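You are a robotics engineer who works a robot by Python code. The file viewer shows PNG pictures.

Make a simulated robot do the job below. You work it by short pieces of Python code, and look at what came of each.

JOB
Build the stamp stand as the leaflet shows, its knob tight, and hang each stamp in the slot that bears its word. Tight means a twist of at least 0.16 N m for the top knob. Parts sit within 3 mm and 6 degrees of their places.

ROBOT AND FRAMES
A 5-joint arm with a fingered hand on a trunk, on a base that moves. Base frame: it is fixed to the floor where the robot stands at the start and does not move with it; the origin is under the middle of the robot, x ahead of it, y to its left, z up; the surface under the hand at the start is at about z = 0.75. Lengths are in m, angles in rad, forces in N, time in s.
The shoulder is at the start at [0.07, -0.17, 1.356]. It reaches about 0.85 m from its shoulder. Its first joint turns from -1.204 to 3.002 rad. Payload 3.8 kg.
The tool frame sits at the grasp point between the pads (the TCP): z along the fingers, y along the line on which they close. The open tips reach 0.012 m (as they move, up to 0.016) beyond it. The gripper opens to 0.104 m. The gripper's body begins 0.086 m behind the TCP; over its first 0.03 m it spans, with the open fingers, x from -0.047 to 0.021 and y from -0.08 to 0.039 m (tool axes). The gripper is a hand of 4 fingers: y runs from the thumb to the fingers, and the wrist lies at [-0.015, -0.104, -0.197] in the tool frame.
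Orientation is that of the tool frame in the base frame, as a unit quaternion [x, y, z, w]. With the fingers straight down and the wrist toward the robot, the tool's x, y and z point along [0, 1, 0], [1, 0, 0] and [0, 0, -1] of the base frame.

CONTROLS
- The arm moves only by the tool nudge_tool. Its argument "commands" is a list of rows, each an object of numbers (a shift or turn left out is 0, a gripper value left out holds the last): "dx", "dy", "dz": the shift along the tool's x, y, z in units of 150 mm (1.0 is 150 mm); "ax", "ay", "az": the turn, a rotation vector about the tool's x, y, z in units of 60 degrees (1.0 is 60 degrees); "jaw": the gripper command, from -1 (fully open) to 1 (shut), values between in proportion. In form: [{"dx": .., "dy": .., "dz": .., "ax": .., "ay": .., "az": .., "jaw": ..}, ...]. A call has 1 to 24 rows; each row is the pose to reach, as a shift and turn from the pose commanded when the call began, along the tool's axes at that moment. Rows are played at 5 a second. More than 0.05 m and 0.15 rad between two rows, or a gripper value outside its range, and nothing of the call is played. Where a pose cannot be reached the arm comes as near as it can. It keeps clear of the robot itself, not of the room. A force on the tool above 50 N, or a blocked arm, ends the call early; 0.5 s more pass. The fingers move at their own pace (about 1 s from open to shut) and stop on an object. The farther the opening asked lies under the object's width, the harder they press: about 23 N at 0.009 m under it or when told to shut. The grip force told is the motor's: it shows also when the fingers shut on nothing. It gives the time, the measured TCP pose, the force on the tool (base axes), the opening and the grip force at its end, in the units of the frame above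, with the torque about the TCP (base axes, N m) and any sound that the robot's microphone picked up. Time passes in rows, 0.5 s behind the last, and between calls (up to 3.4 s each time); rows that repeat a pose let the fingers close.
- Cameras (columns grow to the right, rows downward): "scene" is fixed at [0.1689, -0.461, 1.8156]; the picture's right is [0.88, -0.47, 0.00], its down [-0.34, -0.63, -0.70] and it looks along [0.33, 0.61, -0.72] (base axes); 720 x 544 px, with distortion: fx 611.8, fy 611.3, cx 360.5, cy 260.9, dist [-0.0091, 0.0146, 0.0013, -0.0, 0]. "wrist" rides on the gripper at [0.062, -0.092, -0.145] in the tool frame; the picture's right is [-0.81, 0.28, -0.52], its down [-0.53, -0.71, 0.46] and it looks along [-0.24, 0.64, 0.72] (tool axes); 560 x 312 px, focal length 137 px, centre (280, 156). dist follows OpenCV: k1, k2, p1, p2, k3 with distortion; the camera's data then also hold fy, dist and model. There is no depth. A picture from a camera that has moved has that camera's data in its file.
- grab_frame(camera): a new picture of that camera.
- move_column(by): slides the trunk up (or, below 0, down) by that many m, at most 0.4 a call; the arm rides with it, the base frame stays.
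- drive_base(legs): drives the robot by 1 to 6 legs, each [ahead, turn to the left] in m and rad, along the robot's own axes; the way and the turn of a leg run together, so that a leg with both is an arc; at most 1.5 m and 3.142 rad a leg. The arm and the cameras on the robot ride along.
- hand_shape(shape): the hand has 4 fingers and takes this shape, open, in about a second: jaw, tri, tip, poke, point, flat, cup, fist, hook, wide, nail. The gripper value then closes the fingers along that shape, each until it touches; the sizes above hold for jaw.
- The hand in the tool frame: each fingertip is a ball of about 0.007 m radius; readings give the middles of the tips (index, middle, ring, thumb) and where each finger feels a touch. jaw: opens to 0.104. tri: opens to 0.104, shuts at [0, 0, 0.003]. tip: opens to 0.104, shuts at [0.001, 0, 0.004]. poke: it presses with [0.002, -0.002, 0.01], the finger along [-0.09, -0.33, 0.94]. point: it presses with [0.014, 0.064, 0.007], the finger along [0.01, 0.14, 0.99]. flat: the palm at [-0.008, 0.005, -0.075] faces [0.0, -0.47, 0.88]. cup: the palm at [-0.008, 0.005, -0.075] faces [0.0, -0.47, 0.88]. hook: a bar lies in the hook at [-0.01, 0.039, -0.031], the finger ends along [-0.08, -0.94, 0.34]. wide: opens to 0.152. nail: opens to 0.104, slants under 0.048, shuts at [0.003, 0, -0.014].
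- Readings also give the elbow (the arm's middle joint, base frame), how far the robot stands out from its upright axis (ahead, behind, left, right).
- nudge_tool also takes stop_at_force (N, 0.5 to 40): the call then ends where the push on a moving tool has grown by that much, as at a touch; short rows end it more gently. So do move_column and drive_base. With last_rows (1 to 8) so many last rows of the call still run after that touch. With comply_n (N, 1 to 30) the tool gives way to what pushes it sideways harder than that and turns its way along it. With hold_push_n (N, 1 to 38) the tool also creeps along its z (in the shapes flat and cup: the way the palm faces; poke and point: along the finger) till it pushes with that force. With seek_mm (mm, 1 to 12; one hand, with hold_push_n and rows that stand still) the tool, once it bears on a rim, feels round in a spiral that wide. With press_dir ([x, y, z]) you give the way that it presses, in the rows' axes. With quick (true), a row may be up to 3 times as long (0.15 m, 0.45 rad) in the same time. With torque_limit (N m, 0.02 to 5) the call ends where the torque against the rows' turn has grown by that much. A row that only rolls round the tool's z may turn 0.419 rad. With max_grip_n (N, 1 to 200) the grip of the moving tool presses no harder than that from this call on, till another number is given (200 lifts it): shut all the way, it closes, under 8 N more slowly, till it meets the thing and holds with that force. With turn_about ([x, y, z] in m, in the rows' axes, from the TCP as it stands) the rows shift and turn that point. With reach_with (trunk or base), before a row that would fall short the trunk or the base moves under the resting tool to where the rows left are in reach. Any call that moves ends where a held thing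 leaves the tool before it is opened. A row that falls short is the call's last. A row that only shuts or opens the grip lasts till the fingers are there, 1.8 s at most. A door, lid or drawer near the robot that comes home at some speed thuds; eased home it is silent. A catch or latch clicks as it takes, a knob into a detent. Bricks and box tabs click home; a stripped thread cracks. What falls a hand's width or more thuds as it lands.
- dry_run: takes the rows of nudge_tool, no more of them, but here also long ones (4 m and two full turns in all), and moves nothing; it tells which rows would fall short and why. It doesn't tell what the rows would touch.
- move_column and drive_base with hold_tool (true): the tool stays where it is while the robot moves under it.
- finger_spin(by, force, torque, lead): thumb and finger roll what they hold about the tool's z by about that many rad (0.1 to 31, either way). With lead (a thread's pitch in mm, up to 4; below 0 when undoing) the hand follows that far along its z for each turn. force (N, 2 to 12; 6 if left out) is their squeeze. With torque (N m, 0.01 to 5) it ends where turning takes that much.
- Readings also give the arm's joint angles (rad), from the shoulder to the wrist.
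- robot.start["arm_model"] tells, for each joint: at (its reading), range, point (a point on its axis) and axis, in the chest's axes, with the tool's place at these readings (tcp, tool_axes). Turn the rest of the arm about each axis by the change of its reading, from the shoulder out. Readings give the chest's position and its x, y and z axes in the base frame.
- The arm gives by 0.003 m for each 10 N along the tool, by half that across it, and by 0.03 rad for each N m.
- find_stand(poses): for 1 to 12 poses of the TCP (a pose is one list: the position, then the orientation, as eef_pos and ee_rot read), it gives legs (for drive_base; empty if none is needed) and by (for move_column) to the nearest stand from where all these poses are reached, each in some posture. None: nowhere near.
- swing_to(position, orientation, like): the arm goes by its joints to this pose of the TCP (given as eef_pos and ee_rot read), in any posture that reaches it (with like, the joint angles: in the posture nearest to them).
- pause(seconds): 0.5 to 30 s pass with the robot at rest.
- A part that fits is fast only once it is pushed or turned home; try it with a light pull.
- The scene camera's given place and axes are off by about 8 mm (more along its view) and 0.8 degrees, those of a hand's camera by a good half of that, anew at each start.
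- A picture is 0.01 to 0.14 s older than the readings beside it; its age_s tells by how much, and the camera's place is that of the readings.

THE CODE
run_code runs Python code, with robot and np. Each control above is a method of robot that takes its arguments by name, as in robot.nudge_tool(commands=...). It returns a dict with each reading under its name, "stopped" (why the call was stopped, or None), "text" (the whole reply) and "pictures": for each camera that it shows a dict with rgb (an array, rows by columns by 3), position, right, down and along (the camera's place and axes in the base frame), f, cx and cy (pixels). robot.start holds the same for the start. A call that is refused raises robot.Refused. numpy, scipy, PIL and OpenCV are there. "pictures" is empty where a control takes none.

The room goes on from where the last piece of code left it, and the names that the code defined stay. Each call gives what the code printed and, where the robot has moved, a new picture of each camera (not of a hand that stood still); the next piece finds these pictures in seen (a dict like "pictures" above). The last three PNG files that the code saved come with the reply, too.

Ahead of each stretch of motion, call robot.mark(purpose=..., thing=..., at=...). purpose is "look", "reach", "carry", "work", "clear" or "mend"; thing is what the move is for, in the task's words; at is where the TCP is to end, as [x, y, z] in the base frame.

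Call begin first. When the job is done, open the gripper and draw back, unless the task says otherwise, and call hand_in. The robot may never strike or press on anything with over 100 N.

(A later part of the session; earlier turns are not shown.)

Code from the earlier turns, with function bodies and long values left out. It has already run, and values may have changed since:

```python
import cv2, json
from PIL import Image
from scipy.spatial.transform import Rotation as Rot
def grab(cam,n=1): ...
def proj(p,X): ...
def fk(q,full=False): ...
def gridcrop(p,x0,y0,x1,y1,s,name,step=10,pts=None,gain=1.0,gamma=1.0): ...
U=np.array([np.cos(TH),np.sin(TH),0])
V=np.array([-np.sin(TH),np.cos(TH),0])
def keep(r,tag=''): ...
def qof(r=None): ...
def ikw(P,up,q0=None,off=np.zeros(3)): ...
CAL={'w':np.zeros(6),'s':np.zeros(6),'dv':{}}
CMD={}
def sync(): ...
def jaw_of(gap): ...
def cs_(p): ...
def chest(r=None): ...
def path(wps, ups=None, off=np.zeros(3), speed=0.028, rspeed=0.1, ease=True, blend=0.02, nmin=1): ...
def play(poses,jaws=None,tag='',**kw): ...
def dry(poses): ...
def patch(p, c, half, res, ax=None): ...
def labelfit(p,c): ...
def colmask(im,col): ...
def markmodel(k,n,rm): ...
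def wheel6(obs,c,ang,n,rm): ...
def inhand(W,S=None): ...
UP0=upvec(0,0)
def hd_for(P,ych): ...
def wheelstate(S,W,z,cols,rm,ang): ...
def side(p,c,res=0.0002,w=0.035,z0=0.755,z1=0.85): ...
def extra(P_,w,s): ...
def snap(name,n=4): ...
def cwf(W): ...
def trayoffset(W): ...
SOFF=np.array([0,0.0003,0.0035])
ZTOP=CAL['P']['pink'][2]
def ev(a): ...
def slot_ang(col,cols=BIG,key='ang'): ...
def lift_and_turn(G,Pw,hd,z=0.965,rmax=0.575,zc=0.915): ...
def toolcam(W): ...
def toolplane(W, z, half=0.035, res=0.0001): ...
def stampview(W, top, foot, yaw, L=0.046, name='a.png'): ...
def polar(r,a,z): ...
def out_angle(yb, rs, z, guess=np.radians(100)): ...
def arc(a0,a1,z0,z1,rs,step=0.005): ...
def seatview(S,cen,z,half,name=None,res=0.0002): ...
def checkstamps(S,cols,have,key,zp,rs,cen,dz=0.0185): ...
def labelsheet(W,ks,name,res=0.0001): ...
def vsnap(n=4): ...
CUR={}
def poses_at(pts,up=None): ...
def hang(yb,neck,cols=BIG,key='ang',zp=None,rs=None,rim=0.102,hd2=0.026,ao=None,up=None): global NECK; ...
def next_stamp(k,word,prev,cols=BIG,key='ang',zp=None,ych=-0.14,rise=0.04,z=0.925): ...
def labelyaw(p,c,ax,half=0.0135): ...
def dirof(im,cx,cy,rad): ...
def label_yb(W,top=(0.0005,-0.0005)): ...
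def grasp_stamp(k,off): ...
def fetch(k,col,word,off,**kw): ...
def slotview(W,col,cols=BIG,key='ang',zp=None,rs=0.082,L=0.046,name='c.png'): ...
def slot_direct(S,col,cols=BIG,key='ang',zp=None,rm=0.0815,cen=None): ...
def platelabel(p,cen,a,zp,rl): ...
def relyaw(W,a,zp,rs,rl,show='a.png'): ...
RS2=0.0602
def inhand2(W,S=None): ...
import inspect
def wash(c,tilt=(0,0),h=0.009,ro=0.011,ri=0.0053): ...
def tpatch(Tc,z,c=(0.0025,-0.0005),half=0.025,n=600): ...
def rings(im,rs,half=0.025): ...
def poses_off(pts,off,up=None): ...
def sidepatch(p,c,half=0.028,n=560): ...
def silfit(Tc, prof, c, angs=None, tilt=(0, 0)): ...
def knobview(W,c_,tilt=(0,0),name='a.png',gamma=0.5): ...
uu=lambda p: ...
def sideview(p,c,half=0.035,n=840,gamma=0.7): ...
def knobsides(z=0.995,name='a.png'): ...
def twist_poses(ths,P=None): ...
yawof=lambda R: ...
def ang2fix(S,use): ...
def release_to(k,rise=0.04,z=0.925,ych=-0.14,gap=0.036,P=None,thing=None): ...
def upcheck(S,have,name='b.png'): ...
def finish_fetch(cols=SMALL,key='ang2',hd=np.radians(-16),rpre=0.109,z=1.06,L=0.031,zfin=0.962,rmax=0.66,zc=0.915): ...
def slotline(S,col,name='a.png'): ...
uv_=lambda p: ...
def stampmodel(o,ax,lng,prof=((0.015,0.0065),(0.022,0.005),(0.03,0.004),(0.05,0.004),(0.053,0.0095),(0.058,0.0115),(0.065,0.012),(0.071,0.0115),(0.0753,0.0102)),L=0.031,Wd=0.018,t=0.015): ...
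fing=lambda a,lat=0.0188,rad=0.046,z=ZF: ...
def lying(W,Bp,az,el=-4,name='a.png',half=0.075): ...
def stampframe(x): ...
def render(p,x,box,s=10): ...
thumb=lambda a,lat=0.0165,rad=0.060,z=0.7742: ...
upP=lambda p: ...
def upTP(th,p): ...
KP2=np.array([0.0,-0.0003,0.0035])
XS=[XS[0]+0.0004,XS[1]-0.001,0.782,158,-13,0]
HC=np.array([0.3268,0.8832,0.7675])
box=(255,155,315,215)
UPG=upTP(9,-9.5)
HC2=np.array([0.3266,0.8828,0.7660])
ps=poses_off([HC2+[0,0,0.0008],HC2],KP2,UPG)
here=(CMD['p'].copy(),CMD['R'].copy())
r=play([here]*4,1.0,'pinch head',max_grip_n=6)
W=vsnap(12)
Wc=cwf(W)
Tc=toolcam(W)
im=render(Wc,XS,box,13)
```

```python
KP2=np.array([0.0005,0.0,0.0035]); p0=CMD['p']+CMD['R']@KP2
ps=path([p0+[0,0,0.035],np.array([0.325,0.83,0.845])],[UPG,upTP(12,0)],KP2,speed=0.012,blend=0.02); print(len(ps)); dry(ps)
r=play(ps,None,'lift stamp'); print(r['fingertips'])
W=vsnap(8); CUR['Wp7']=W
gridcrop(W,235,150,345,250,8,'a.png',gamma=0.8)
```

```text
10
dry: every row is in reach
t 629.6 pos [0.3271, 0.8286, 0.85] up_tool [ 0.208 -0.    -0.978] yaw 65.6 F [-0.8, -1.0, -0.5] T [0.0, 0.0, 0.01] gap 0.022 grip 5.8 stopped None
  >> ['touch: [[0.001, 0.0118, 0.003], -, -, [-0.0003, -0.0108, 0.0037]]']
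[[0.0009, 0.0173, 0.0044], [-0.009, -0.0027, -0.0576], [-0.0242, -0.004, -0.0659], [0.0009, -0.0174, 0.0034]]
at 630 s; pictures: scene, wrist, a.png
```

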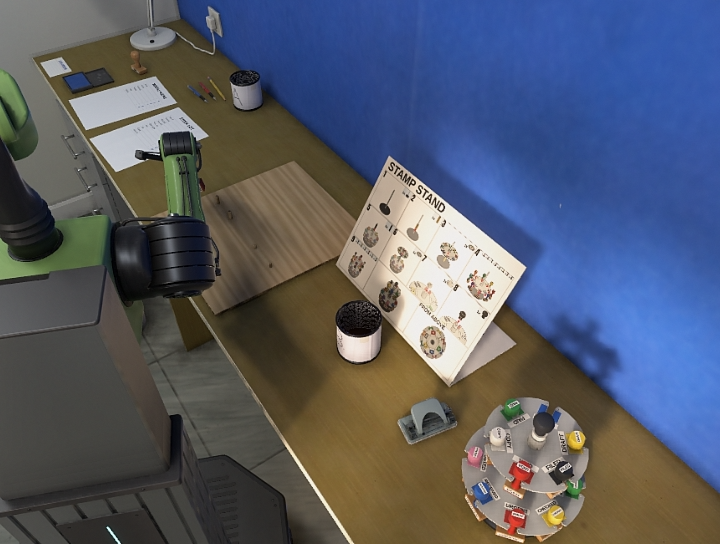

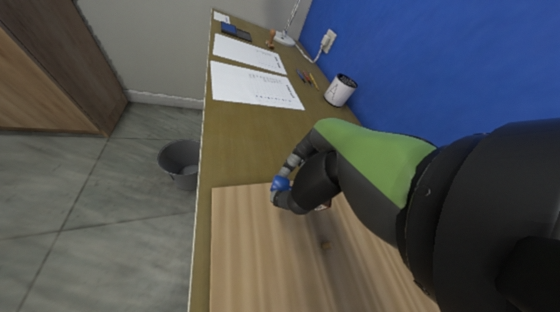

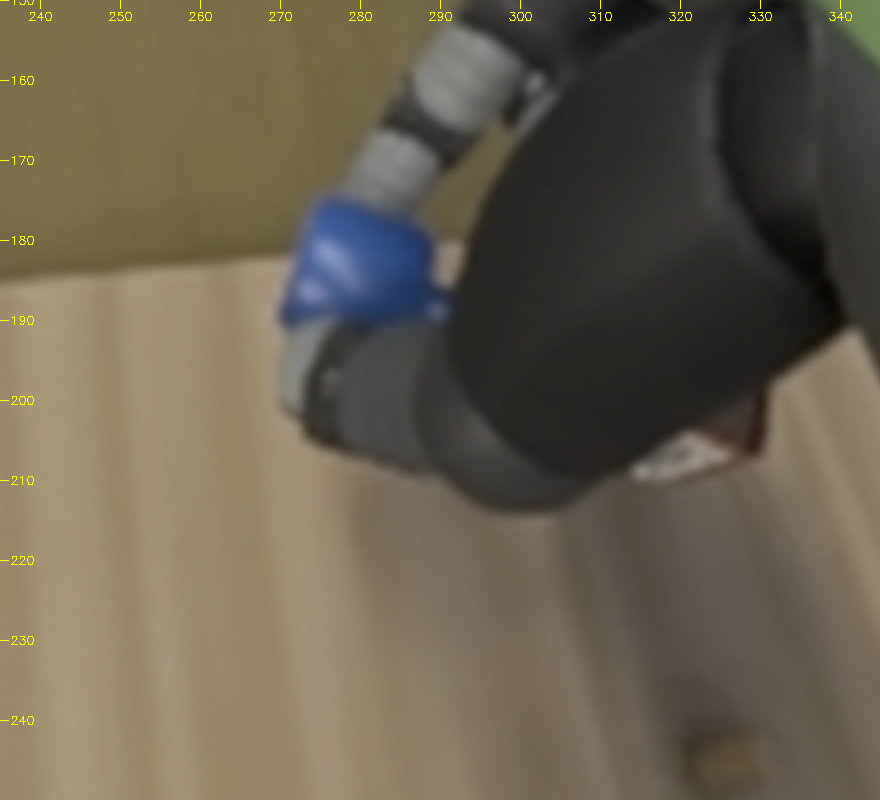

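```python
def render2(p,o,ax,lng,box,s=10):
    fr=np.cross(lng,ax); x0,y0,x1,y1=box; im=gridcrop(p,x0,y0,x1,y1,s,None,gamma=0.7); T=lambda P:((proj(p,np.array(P))-[x0,y0])*s).round().astype(np.int32)
    cs=[(1,1),(1,-1),(-1,-1),(-1,1)]
    for s_ in (0,0.015): cv2.polylines(im,[T([o+ax*s_+a*0.0155*lng+b*0.009*fr for a,b in cs])],True,(0,255,255),1)
    for a,b in cs: cv2.polylines(im,[T([o+ax*s_+a*0.0155*lng+b*0.009*fr for s_ in (0,0.015)])],False,(0,255,255),1)
    cir=lambda s_,r_:[o+ax*s_+r_*(np.cos(a)*lng+np.sin(a)*fr) for a in np.linspace(0,2*np.pi,24,endpoint=False)]
    cv2.polylines(im,[cv2.convexHull(T(cir(0.0535,0.0095)+cir(0.058,0.0117)+cir(0.071,0.0117)+cir(0.0753,0.0104)))],True,(255,0,255),1)
    cv2.polylines(im,[T(cir(0.0753,0.0104))],True,(255,0,255),1)
    cv2.polylines(im,[cv2.convexHull(T(cir(0.02,0.0042)+cir(0.053,0.0042)))],True,(255,0,255),1)
    return im
Rg=CUR['Wp6']['cmd'][1]; o,ax,lng,fr=stampframe(XS); axT=Rg.T@ax; lngT=Rg.T@lng; print(axT,lngT,np.degrees(np.arctan2(axT[2],axT[0])))
Tc=toolcam(CUR['Wp7']); HT=np.array([0.0,0.0,0.0035])
Image.fromarray(render2(Tc,HT-0.0645*axT,axT,lngT,(260,160,345,225),12)).save('a.png')
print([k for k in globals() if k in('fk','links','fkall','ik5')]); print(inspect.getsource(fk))
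```

```text
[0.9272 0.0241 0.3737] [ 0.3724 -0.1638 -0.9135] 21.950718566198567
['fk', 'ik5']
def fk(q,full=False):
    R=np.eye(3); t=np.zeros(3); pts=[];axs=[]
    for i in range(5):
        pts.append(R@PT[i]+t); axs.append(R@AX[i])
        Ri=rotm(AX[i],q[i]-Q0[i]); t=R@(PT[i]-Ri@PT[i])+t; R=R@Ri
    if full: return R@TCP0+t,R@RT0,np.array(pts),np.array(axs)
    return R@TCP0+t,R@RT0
at 630 s; pictures: a.png
```

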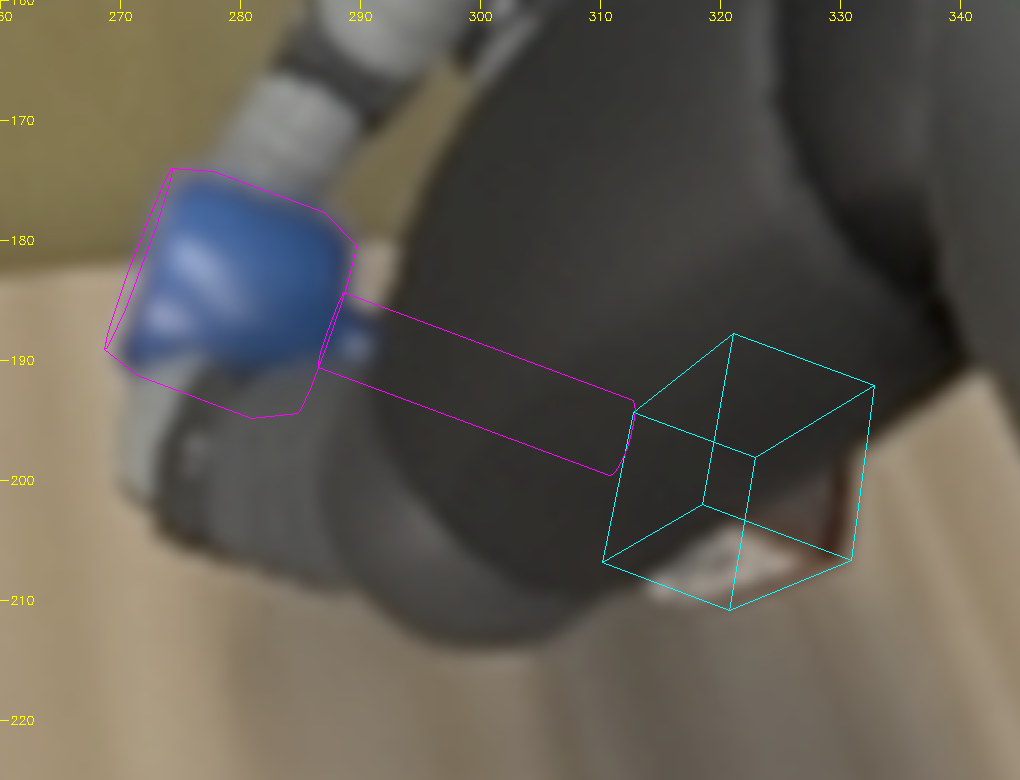

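```python
c,Rc=chest(); print(c)
for Pd in ([0.325,0.79,0.827],[0.32,0.76,0.827]):
    q=qof()
    for th in (20,40,60,70,78,82,86):
        q,ok,sv=ikw(np.array(Pd),upTP(th,1.2),q,KP2); p,R,pts,axs=fk(q,True); pts=pts@Rc.T+c; R=Rc@R; p=Rc@p+c
        if th>=70:
            a=R@axT; corners=np.array([[x,y,z] for x in(-0.047,0.021) for y in(-0.08,0.039) for z in(-0.086,-0.129)])@R.T+p
            print(th,ok,q.round(2),'yaw %.1f'%yawof(R),'tilt %.1f'%np.degrees(np.arccos(a[2])),'elbow',pts[2].round(3),uv_(pts[2]).round(3),'wrist',pts[3].round(3),uv_(pts[3]).round(3),'q7pt',pts[4].round(3),'body min z %.3f'%corners[:,2].min())
gridcrop(seen['scene'],100,110,300,330,4,'a.png',step=20)
gridcrop(CUR['Sknob'],280,280,480,480,4,'b.png',step=20)
```

```text
[0.0403 0.2113 1.1768]
70 True [ 0.11 -0.06  1.69 -0.49  1.27] yaw 23.4 tilt 41.9 elbow [0.222 0.3   0.844] [-0.058  0.208] wrist [0.305 0.57  0.879] [0.057 0.467] q7pt [0.319 0.621 0.865] body min z 0.811
78 True [ 0.09 -0.07  1.62 -0.29  1.36] yaw 21.7 tilt 33.9 elbow [0.219 0.293 0.842] [-0.061  0.202] wrist [0.301 0.566 0.851] [0.052 0.463] q7pt [0.316 0.618 0.843] body min z 0.797
82 True [ 0.09 -0.07  1.57 -0.19  1.4 ] yaw 21.1 tilt 29.9 elbow [0.218 0.292 0.842] [-0.062  0.2  ] wrist [0.3   0.565 0.837] [0.051 0.462] q7pt [0.315 0.617 0.832] body min z 0.791
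86 True [ 0.09 -0.07  1.52 -0.08  1.44] yaw 20.6 tilt 25.9 elbow [0.218 0.292 0.842] [-0.063  0.201] wrist [0.298 0.565 0.823] [0.049 0.462] q7pt [0.314 0.617 0.821] body min z 0.784
70 True [ 0.02 -0.06  1.79 -0.51  1.27] yaw 23.0 tilt 41.9 elbow [0.214 0.271 0.839] [-0.069  0.18 ] wrist [0.299 0.54  0.879] [0.047 0.438] q7pt [0.313 0.591 0.865] body min z 0.811
78 True [ 0.   -0.06  1.72 -0.31  1.36] yaw 21.3 tilt 33.9 elbow [0.211 0.264 0.838] [-0.073  0.174] wrist [0.295 0.536 0.851] [0.042 0.434] q7pt [0.31  0.588 0.843] body min z 0.797
82 True [-0.   -0.07  1.68 -0.2   1.4 ] yaw 20.7 tilt 29.9 elbow [0.21  0.262 0.838] [-0.074  0.172] wrist [0.293 0.535 0.837] [0.041 0.433] q7pt [0.309 0.587 0.832] body min z 0.791
86 True [-0.   -0.07  1.63 -0.1   1.44] yaw 20.2 tilt 25.9 elbow [0.209 0.263 0.838] [-0.075  0.172] wrist [0.292 0.535 0.823] [0.039 0.433] q7pt [0.308 0.588 0.821] body min z 0.784
at 630 s; pictures: a.png, b.png
```

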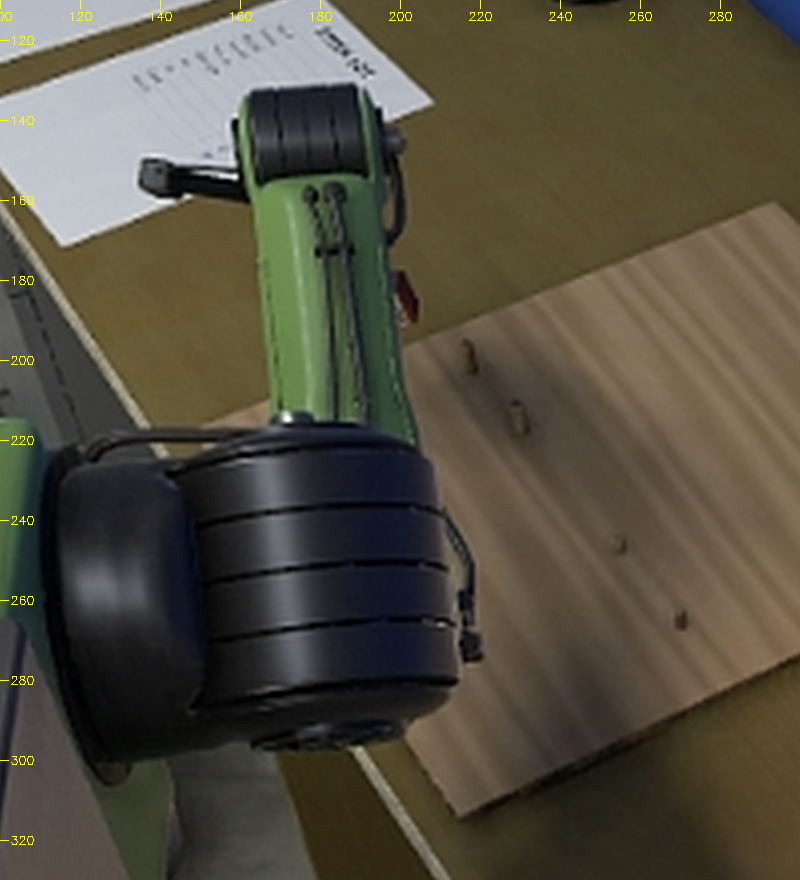

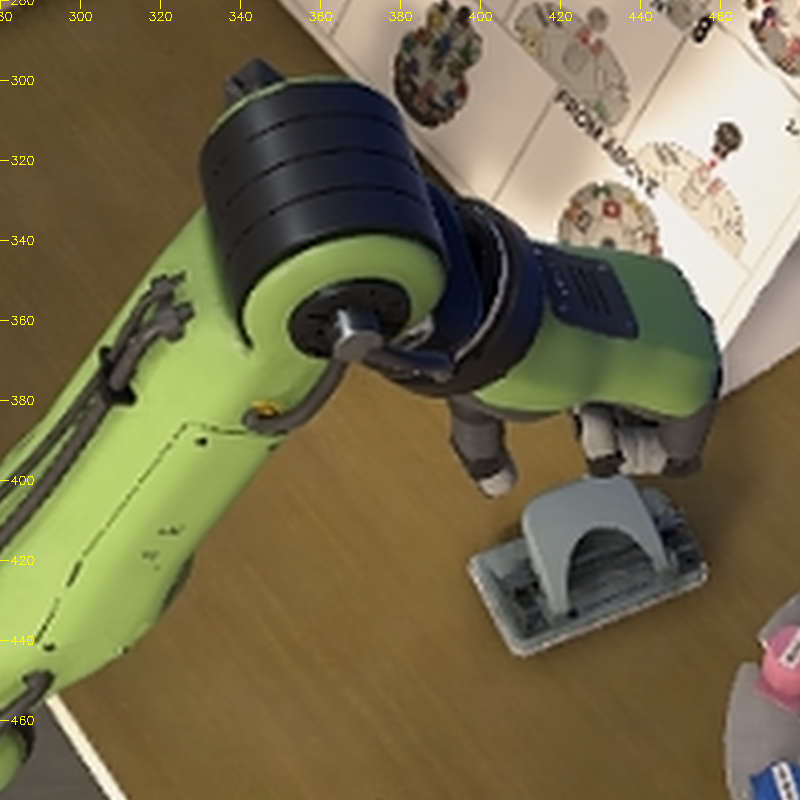

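```python
UPR=upTP(84,1.2); PD=np.array([0.322,0.792,0.0])
ps=path([[0.324,0.812,0.85],PD+[0,0,0.843]],[upTP(48,0.6),UPR],KP2,speed=0.02,rspeed=0.10,blend=0.02); print(len(ps)); dry(ps)
r=play(ps,None,'roll'); print(r['fingertips'],r['elbow'])
W=vsnap(10); CUR['Wp8']=W; S=grab('scene',8); CUR['Sp8']=S; Tc=toolcam(W)
R_=CMD['R']; hw=CMD['p']+R_@HT
a=render2(Tc,HT-0.0645*axT,axT,lngT,(260,160,345,230),10); uv=proj(cs_(S),hw).ravel().astype(int)
b=render2(cs_(S),hw-0.0645*R_@axT,R_@axT,R_@lngT,(uv[0]-25,uv[1]-20,uv[0]+35,uv[1]+50),10)
Image.fromarray(np.hstack([a,b])).save('a.png')
```

```text
17
dry: every row is in reach
t 633.5 pos [0.3248, 0.788, 0.8429] up_tool [ 0.995  0.021 -0.1  ] yaw 21.0 F [-0.4, 0.3, 0.7] T [-0.04, 0.03, -0.02] gap 0.022 grip 5.8 stopped None
  >> ['touch: [[0.0011, 0.0113, 0.004], -, -, [-0.0003, -0.0113, 0.0028]]']
[[0.0009, 0.0173, 0.0044], [-0.009, -0.0027, -0.0576], [-0.0242, -0.004, -0.0659], [0.0009, -0.0174, 0.0034]] [0.2158, 0.2914, 0.8431]
at 633 s; pictures: scene, wrist, a.png
```

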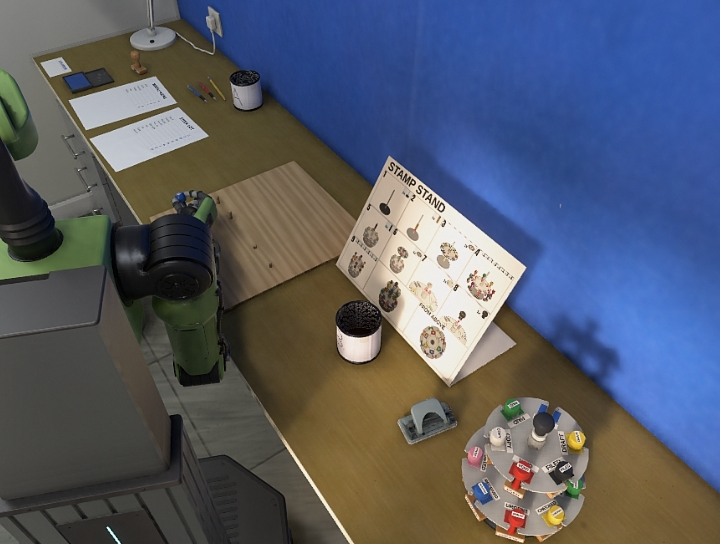

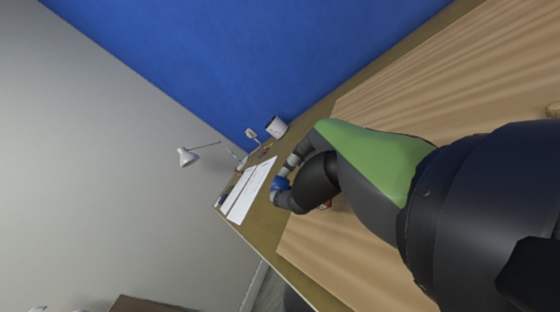

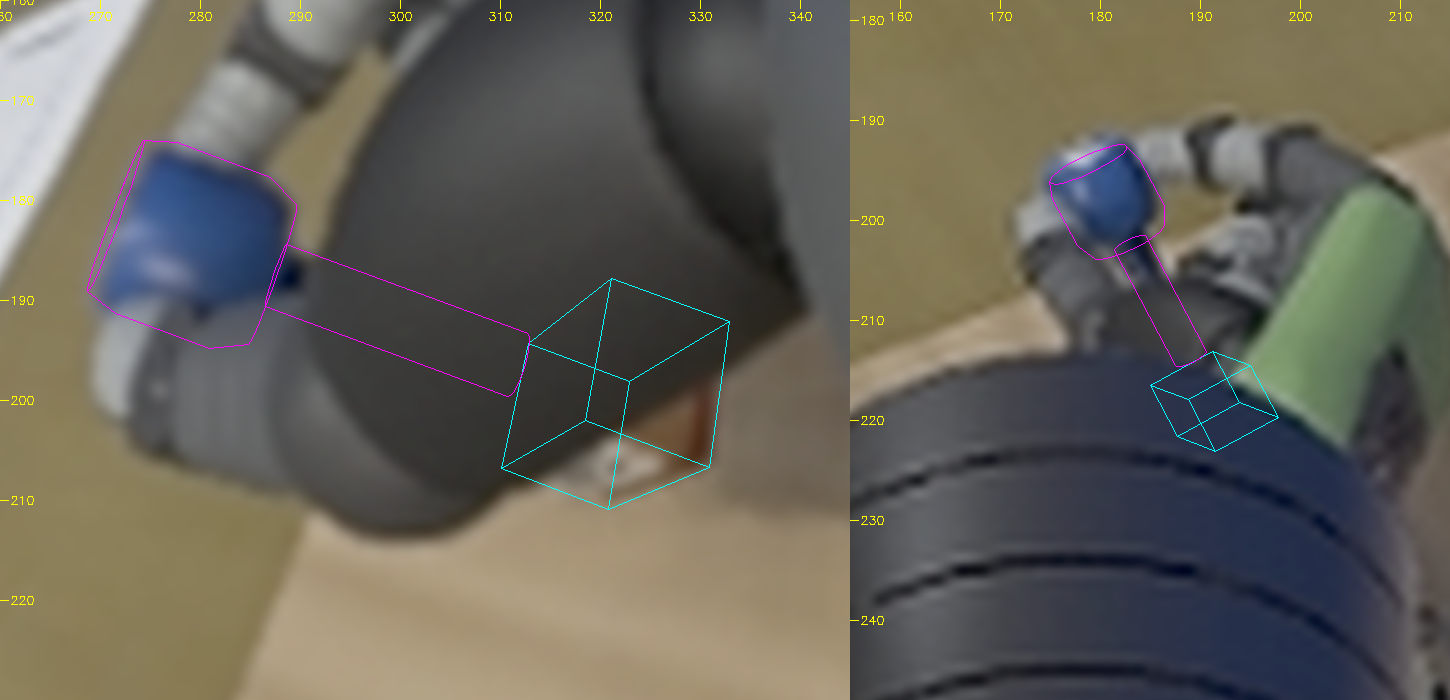

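```python
ps=poses_off([PD+[0,0,z] for z in (0.838,0.834,0.831,0.829,0.8275,0.826,0.8245,0.823)],KP2,UPR); dry(ps)
r=play(ps,None,'edge down',stop_at_force=1.6); print(r['fingertips'],CMD['p']+CMD['R']@KP2)
def inhand(axT_,lngT_,name='a.png'):
    W=vsnap(10); S=grab('scene',8); CUR['Wq']=W; CUR['Sq']=S; Tc=toolcam(W); R_=CMD['R']; hw=CMD['p']+R_@HT
    a=render2(Tc,HT-0.0645*axT_,axT_,lngT_,(260,160,345,230),10); uv=proj(cs_(S),hw).ravel().astype(int)
    b=render2(cs_(S),hw-0.0645*R_@axT_,R_@axT_,R_@lngT_,(uv[0]-25,uv[1]-20,uv[0]+35,uv[1]+50),10)
    a2=gridcrop(W,260,160,345,230,10,None,gamma=0.7); b2=gridcrop(S,uv[0]-25,uv[1]-20,uv[0]+35,uv[1]+50,10,None,gamma=0.7)
    Image.fromarray(np.vstack([np.hstack([a2,b2]),np.hstack([a,b])])).save(name)
inhand(axT,lngT)
```

```text
dry: every row is in reach
t 635.9 pos [0.3247, 0.7906, 0.8245] up_tool [ 0.995  0.021 -0.1  ] yaw 21.0 F [0.1, -0.6, 0.2] T [-0.01, 0.0, 0.02] gap 0.022 grip 5.4 stopped stopped in row 8: the force on the tool changed by as much as was asked; the commanded pose now lies on the row's line, as far along as the tool got
  >> ['touch: [[0.0008, 0.0127, 0.0028], -, -, [0.0011, -0.0106, 0.0027]]', "stopped in row 8: the force on the tool changed by as much as was asked; the commanded pose now lies on the row's line, as far along as the tool got"]
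[[0.0009, 0.0173, 0.0044], [-0.009, -0.0027, -0.0576], [-0.0242, -0.004, -0.0659], [0.001, -0.0168, 0.0034]] [0.3219 0.7917 0.825 ]
at 636 s; pictures: scene, wrist, a.png
```

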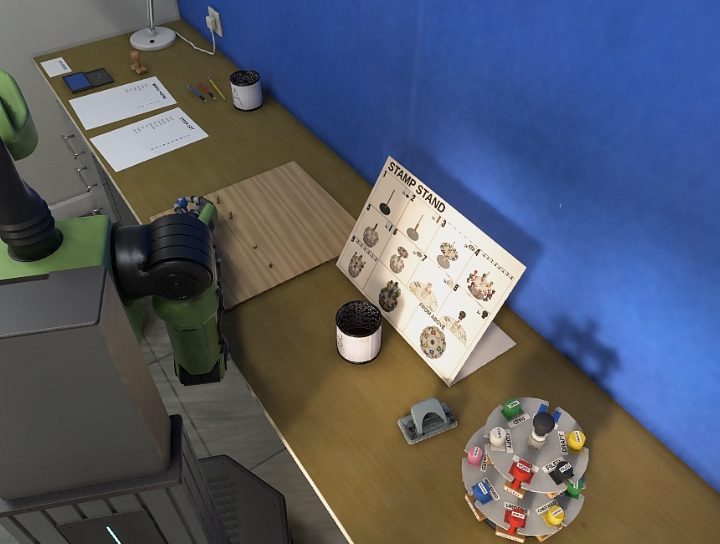

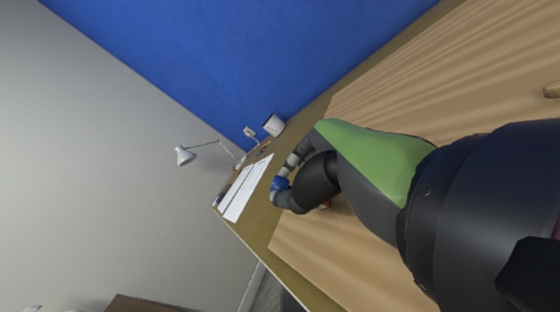

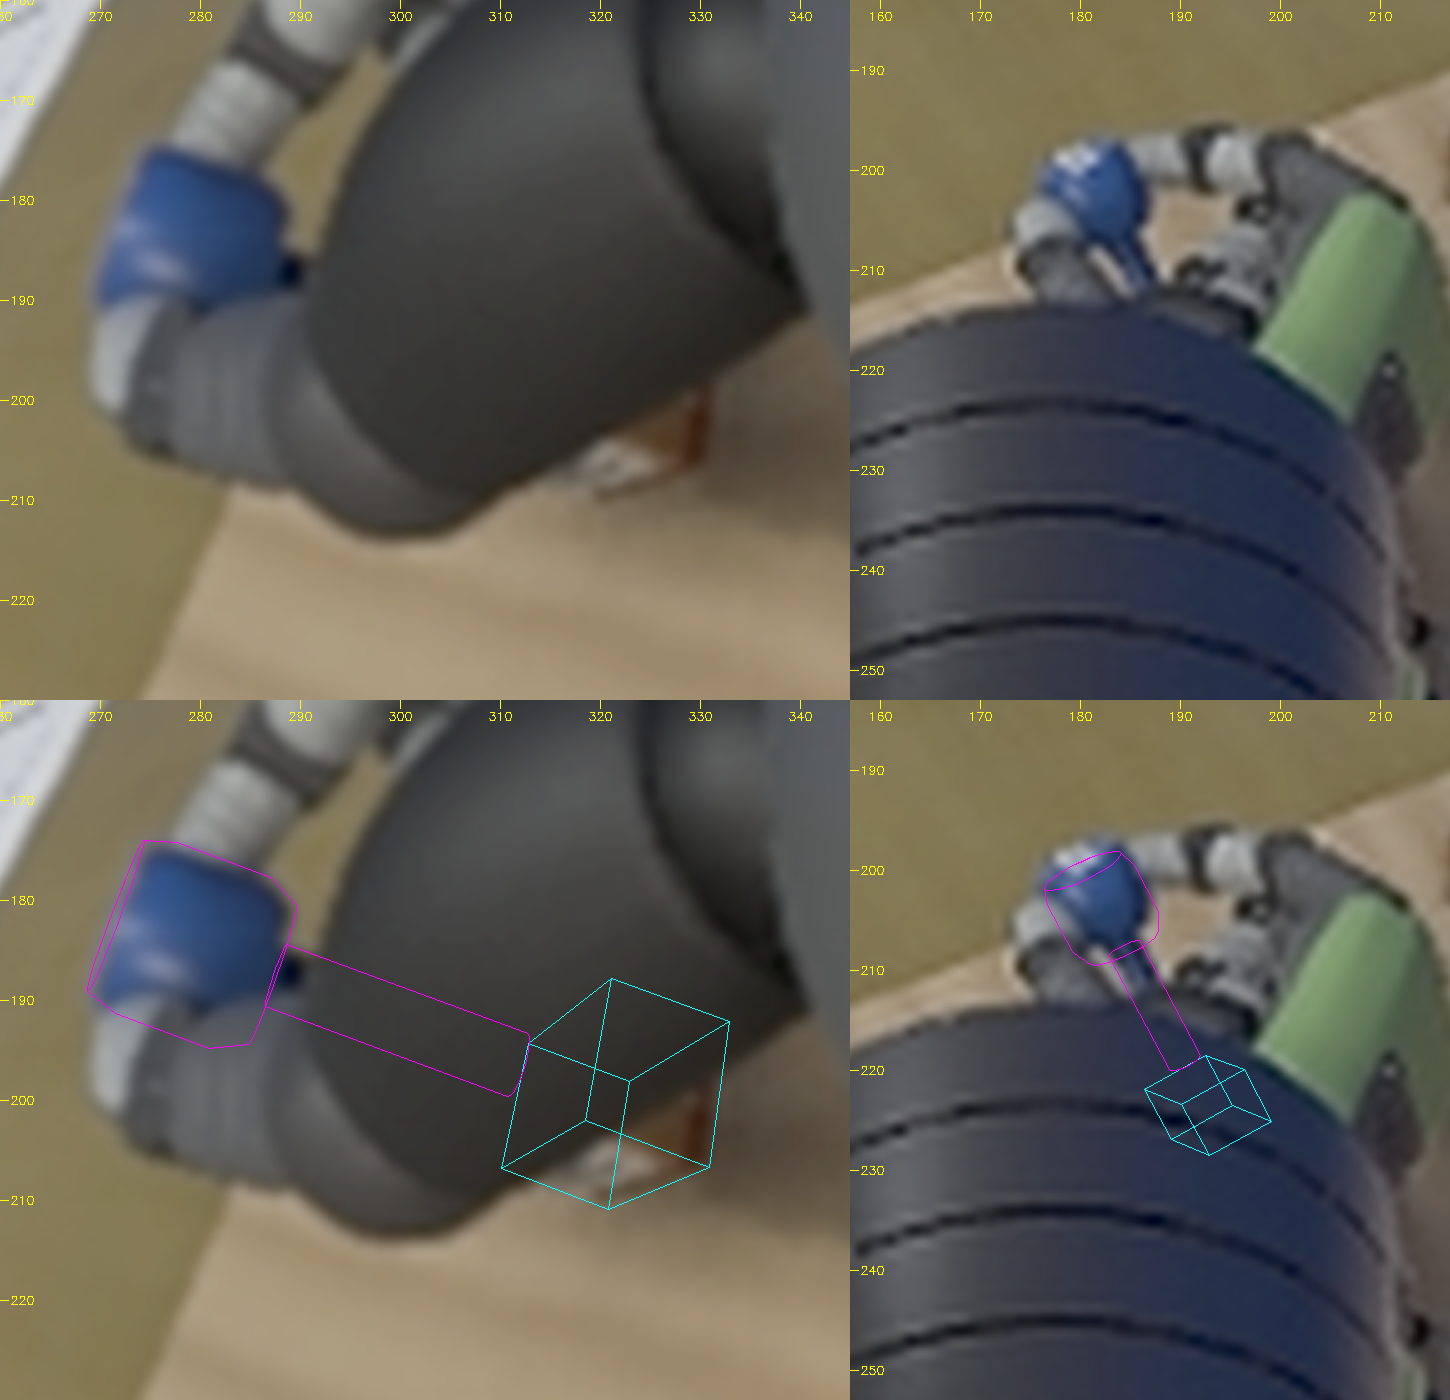

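```python
R_=CMD['R']; aw=R_@axT; g0=np.arccos(aw[2]); e=np.array([aw[0],aw[1],0]); e/=np.linalg.norm(e); print(np.degrees(g0),e)
rho=0.0663; d0=np.radians(13.5); P0=CMD['p']+R_@KP2
arc=lambda g:P0+e*rho*(np.sin(g-d0)-np.sin(g0-d0))+np.array([0,0,rho*(np.cos(g-d0)-np.cos(g0-d0))])
gs=[g0]*3+list(np.linspace(g0,np.radians(3),11)[1:])
ps=poses_off([arc(g) for g in gs],KP2,UPR); dry(ps); print(arc(0))
r=play(ps,None,'pivot',hold_push_n=2,press_dir=[float(x) for x in R_.T@[0,0,-1.0]]); print(r['fingertips'],CMD['p']+CMD['R']@KP2)
def rotT(v,ang): return Rot.from_rotvec([0,ang,0]).apply(v)
ang=g0-np.radians(3); ax2,lng2=rotT(axT,ang),rotT(lngT,ang); print(CMD['R']@ax2)
inhand(ax2,lng2)
```

```text
27.944746576420318 [-0.3459  0.9383  0.    ]
dry: every row is in reach
[0.3329 0.7617 0.8253]
t 638.8 pos [0.3342, 0.762, 0.8228] up_tool [ 0.995  0.021 -0.102] yaw 20.4 F [-0.4, 0.4, 0.5] T [0.02, -0.03, 0.03] gap 0.022 grip 6.7 stopped None
  >> ['touch: [[0.0006, 0.0116, 0.0033], -, -, [0.0015, -0.0117, 0.0031]]']
[[0.0009, 0.0173, 0.0044], [-0.009, -0.0027, -0.0576], [-0.0242, -0.004, -0.0659], [0.001, -0.0168, 0.0034]] [0.3317 0.7652 0.823 ]
[-0.0153  0.0502  0.9986]
at 639 s; pictures: scene, wrist, a.png
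```

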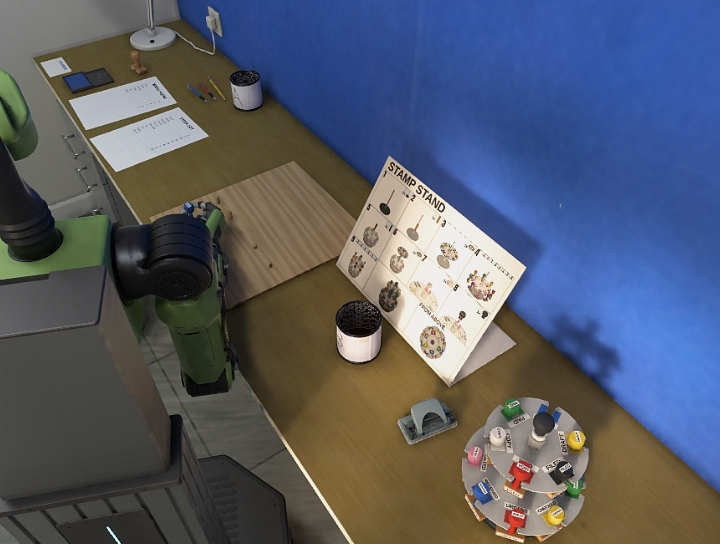

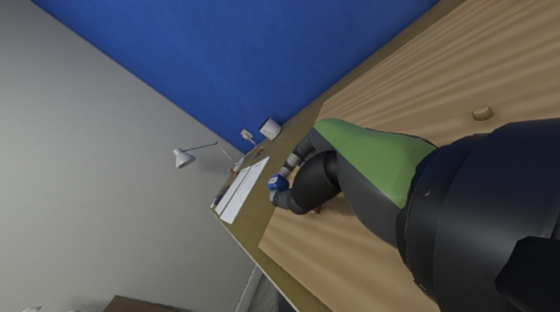

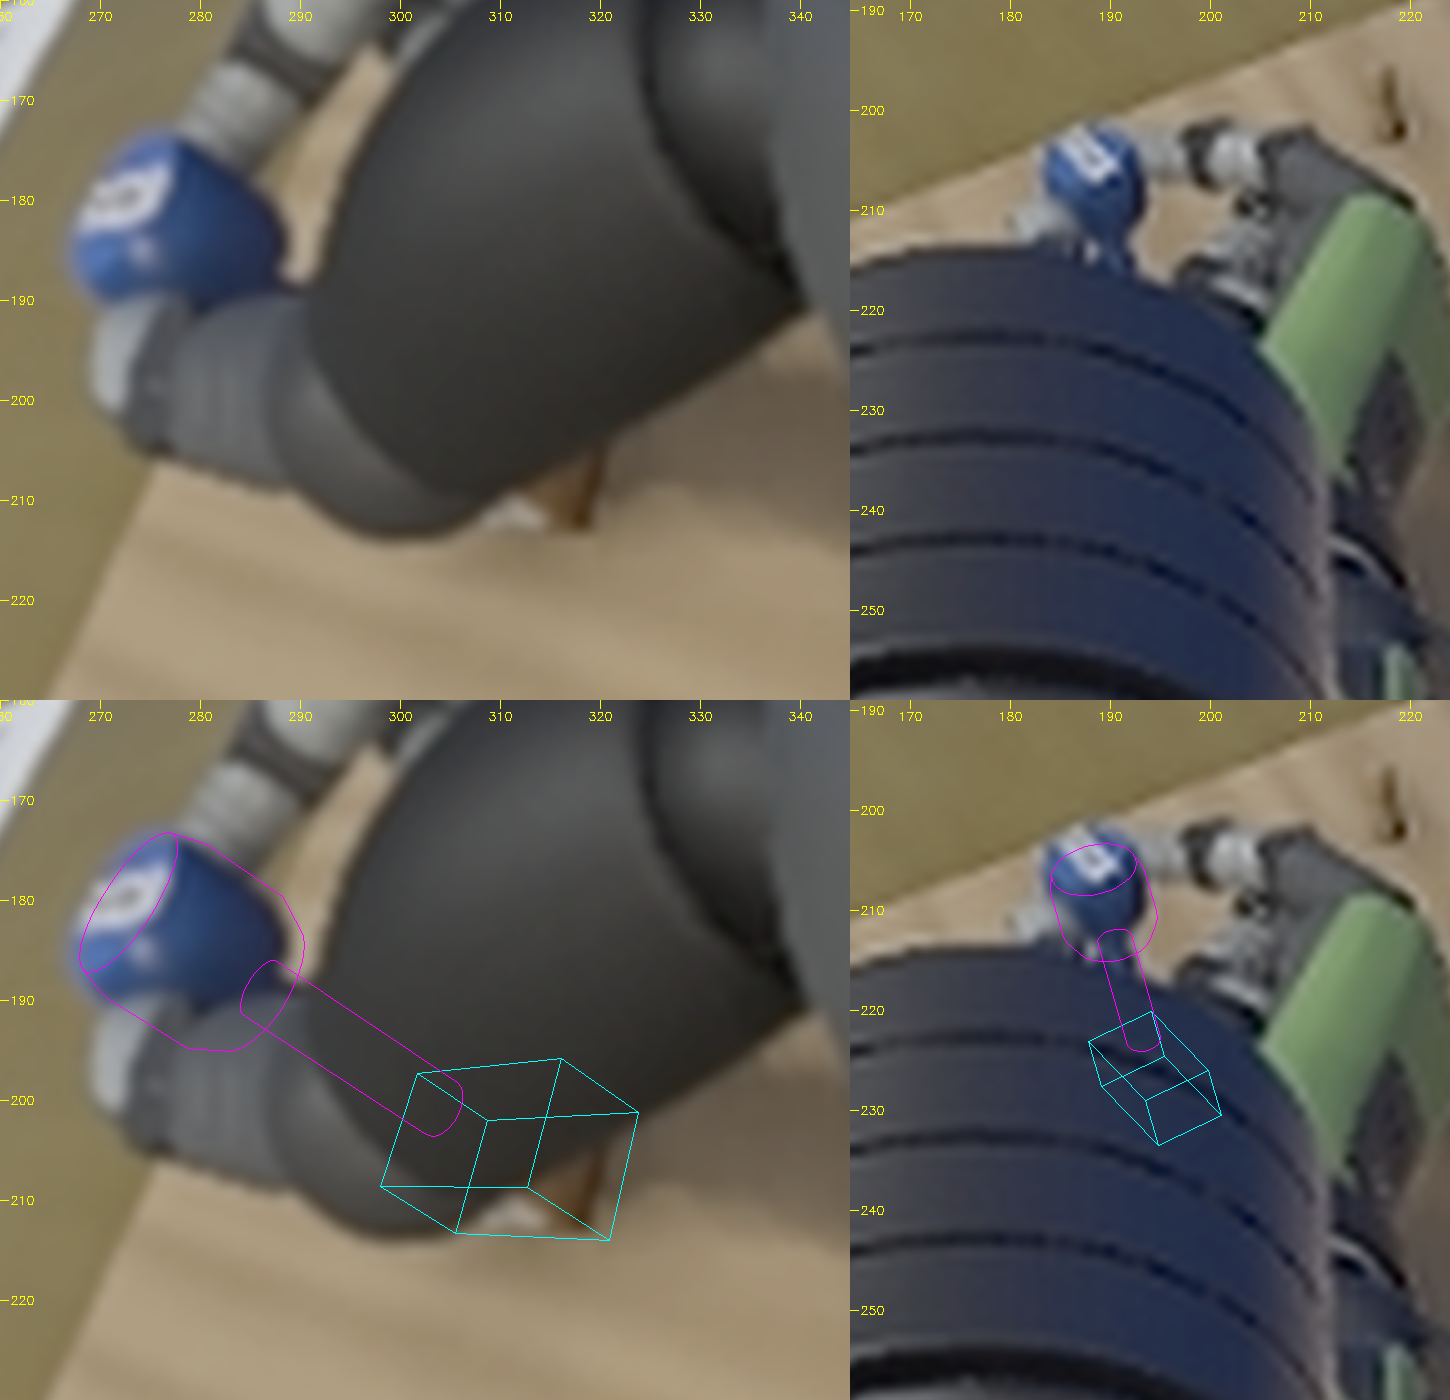

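```python
p0=CMD['p']+CMD['R']@KP2; here=(CMD['p'].copy(),CMD['R'].copy())
ps=path([p0+[0,0,0.04],p0+[-0.003,-0.01,0.06]],[UPR,UP0],KP2,speed=0.02,rspeed=0.125,blend=0.012); print(len(ps)); dry([here]*2+ps)
print([ (round((p+R@KP2)[2],3),round(np.degrees(np.arccos(-R[2,2])))) for p,R in ps[:7]])
r=play([here]*2+ps,jaw_of(0.046),'let go'); print(r['fingertips'])
W=vsnap(10); CUR['Wp9']=W; Wc=cwf(W)
PS=np.array([p0[0],p0[1],ZTOP]); im,X,_=patch(Wc,PS,0.03,0.0001); uv=proj(Wc,PS-[0,0,0.035]).ravel().astype(int)
Image.fromarray(np.hstack([rings(np.ascontiguousarray(np.clip(im*1.2,0,255).astype(np.uint8)),(0.0104,),half=0.03)[:600,:600],render2(Wc,PS-[0,0,0.0753],np.array([0,0,1.]),ev(np.radians(120)),(uv[0]-30,uv[1]-30,uv[0]+30,uv[1]+30),10)])).save('a.png')
```

```text
18
dry: every row is in reach
[(np.float64(0.834), 84), (np.float64(0.854), 84), (np.float64(0.865), 79), (np.float64(0.867), 72), (np.float64(0.868), 65), (np.float64(0.87), 58), (np.float64(0.871), 52)]
t 644.2 pos [0.3298, 0.7552, 0.8866] up_tool [-0.    -0.004 -1.   ] yaw 80.4 F [-0.7, 0.4, 0.5] T [-0.01, 0.01, -0.01] gap 0.0459 grip 0.0 stopped None
[[-0.0001, 0.0299, 0.005], [-0.0092, -0.0043, -0.0478], [-0.0252, -0.0063, -0.0561], [0.0, -0.0321, 0.0033]]
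at 644 s; pictures: scene, wrist, a.png
```

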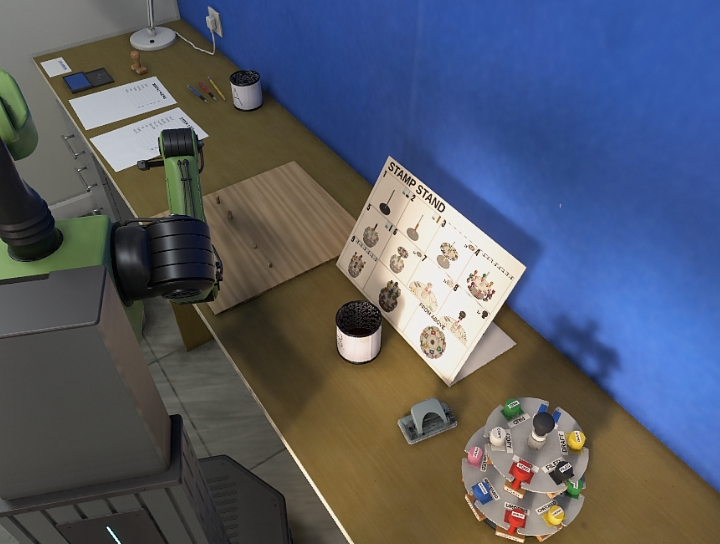

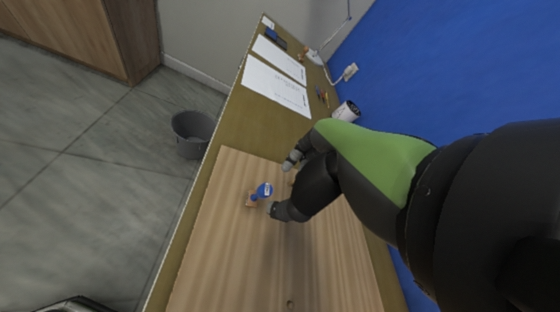

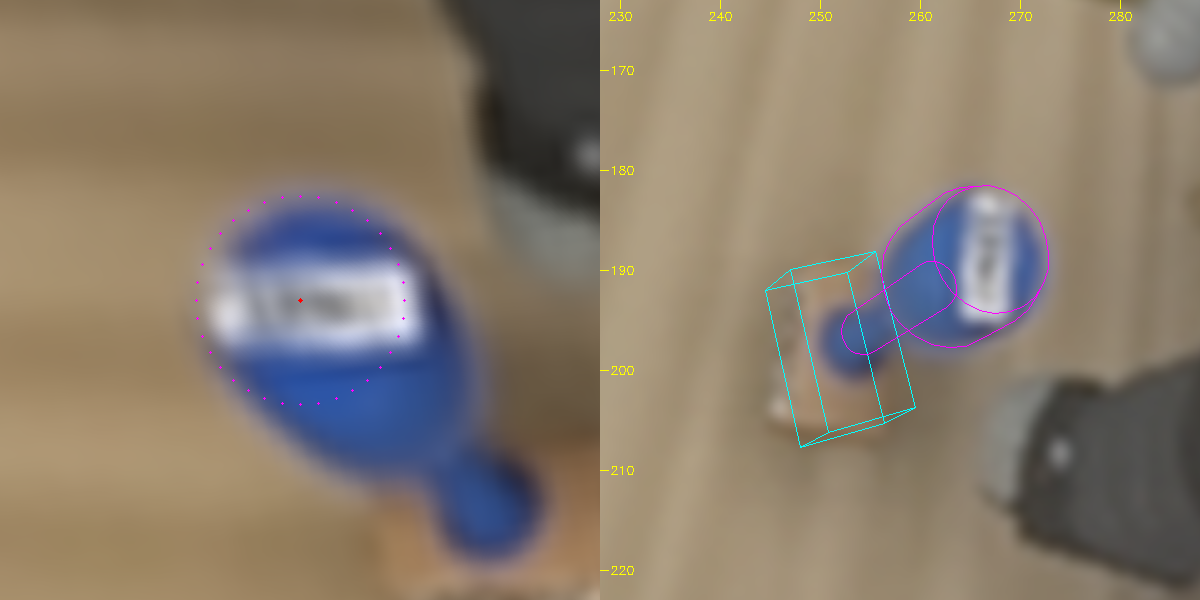

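```python
f=labelfit(Wc,PS); print(f)
Pn=PS-0.0007*U-0.0015*V; print(Pn); CAL['P']['blueB1']=Pn
robot.mark(purpose='reach',thing='SENT stamp',at=[float(Pn[0]),float(Pn[1]),0.832])
r=keep(robot.hand_shape(shape='tri'),'shape'); sync(); print(r['fingertips'],r['finger_gap'])
G=np.array([Pn[0],Pn[1],ZTOP-0.0098])
ps=path([G+[0,0,0.035],G],UP0,SOFF,speed=0.013,blend=0.012); n=len(ps); print(n,SOFF)
r=play(ps+[ps[-1]]*7,[jaw_of(0.035)]*(n+1)+[1.0]*6,'grasp blue',max_grip_n=9); print(r['fingertips'])
Wg=vsnap(6); CUR['Wg']=Wg; CUR['ym']=label_yb(Wg); print(np.degrees(CUR['ym'])); stampview(Wg,(0.0005,-0.0005),(0.0005,-0.0005),CUR['ym'],L=0.031)
```

```text
(array([0.3319, 0.7646, 0.8377]), (21.9, 10.2))
[0.3312 0.7636 0.8377]
[[0.0082, 0.055, 0.0032], [-0.0095, 0.0519, 0.0049], [-0.0252, -0.0063, -0.0561], [0.0002, -0.0578, 0.0027]] 0.0953
6 [0.     0.0003 0.0035]
t 650.0 pos [0.3313, 0.7611, 0.8296] up_tool [-0.    -0.004 -1.   ] yaw 80.4 F [0.5, 0.4, 0.5] T [-0.03, 0.01, -0.01] gap 0.017 grip 8.0 stopped None
  >> ['mean force: [-0.1, 0.14, 0.14]', 'touch: [[0.0063, 0.0102, 0.0042], [-0.0056, 0.01, 0.0039], -, [0.0007, -0.0112, 0.003]]']
[[0.0082, 0.0135, 0.0035], [-0.0094, 0.015, 0.0035], [-0.025, -0.0061, -0.0643], [0.001, -0.0169, 0.0028]]
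12.092952537267028
at 650 s; pictures: scene, wrist, a.png
```

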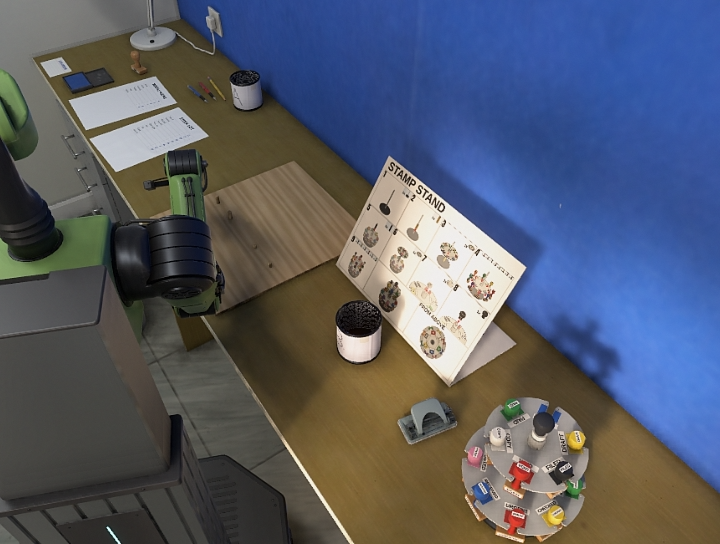

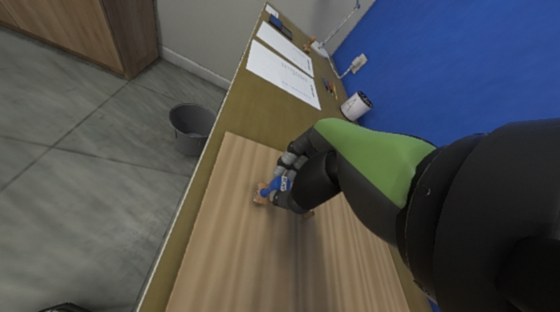

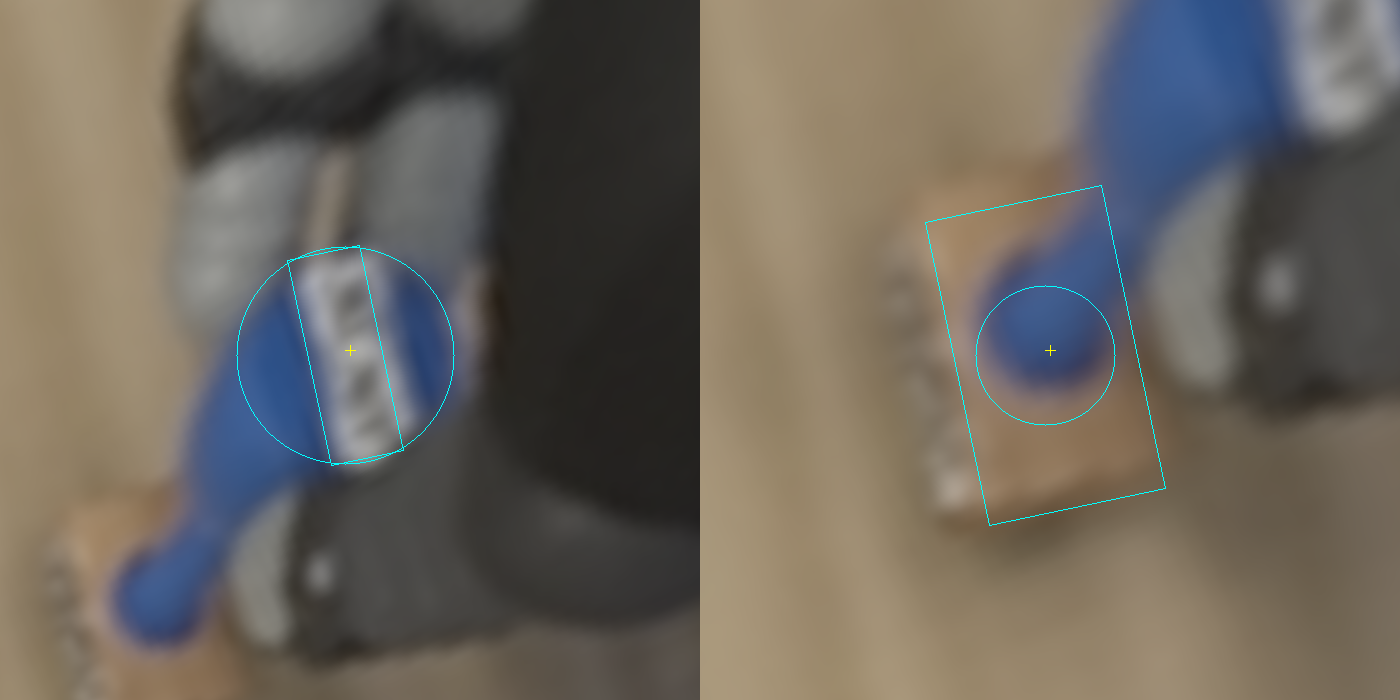

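```python
robot.mark(purpose='carry',thing='SENT stamp',at=[float(x) for x in polar(RS2,np.radians(87),0.962)])
G=CMD['p']+CMD['R']@SOFF
ps=poses_off([G+[0,0,dz] for dz in (0.002,0.005,0.009,0.013,0.016)],SOFF)
r=play(ps,None,'lift off'); print(r['fingertips'])
Wg=vsnap(6); CUR['ym']=label_yb(Wg); print(np.degrees(CUR['ym'])); stampview(Wg,(0.0005,-0.0005),(0.0005,-0.0005),CUR['ym'],L=0.031)
```

```text
t 651.3 pos [0.3311, 0.7611, 0.8478] up_tool [-0.    -0.004 -1.   ] yaw 80.4 F [-0.8, -0.2, -1.2] T [-0.01, -0.02, -0.01] gap 0.0165 grip 8.5 stopped None
  >> ['touch: [[0.0055, 0.0086, 0.0039], [-0.007, 0.0103, 0.0041], -, [-0.0003, -0.0107, 0.0026]]']
[[0.0082, 0.0135, 0.0035], [-0.0094, 0.015, 0.0035], [-0.0246, -0.0039, -0.0662], [0.0002, -0.0169, 0.0031]]
11.56345629284455
at 651 s; pictures: scene, wrist, a.png
```

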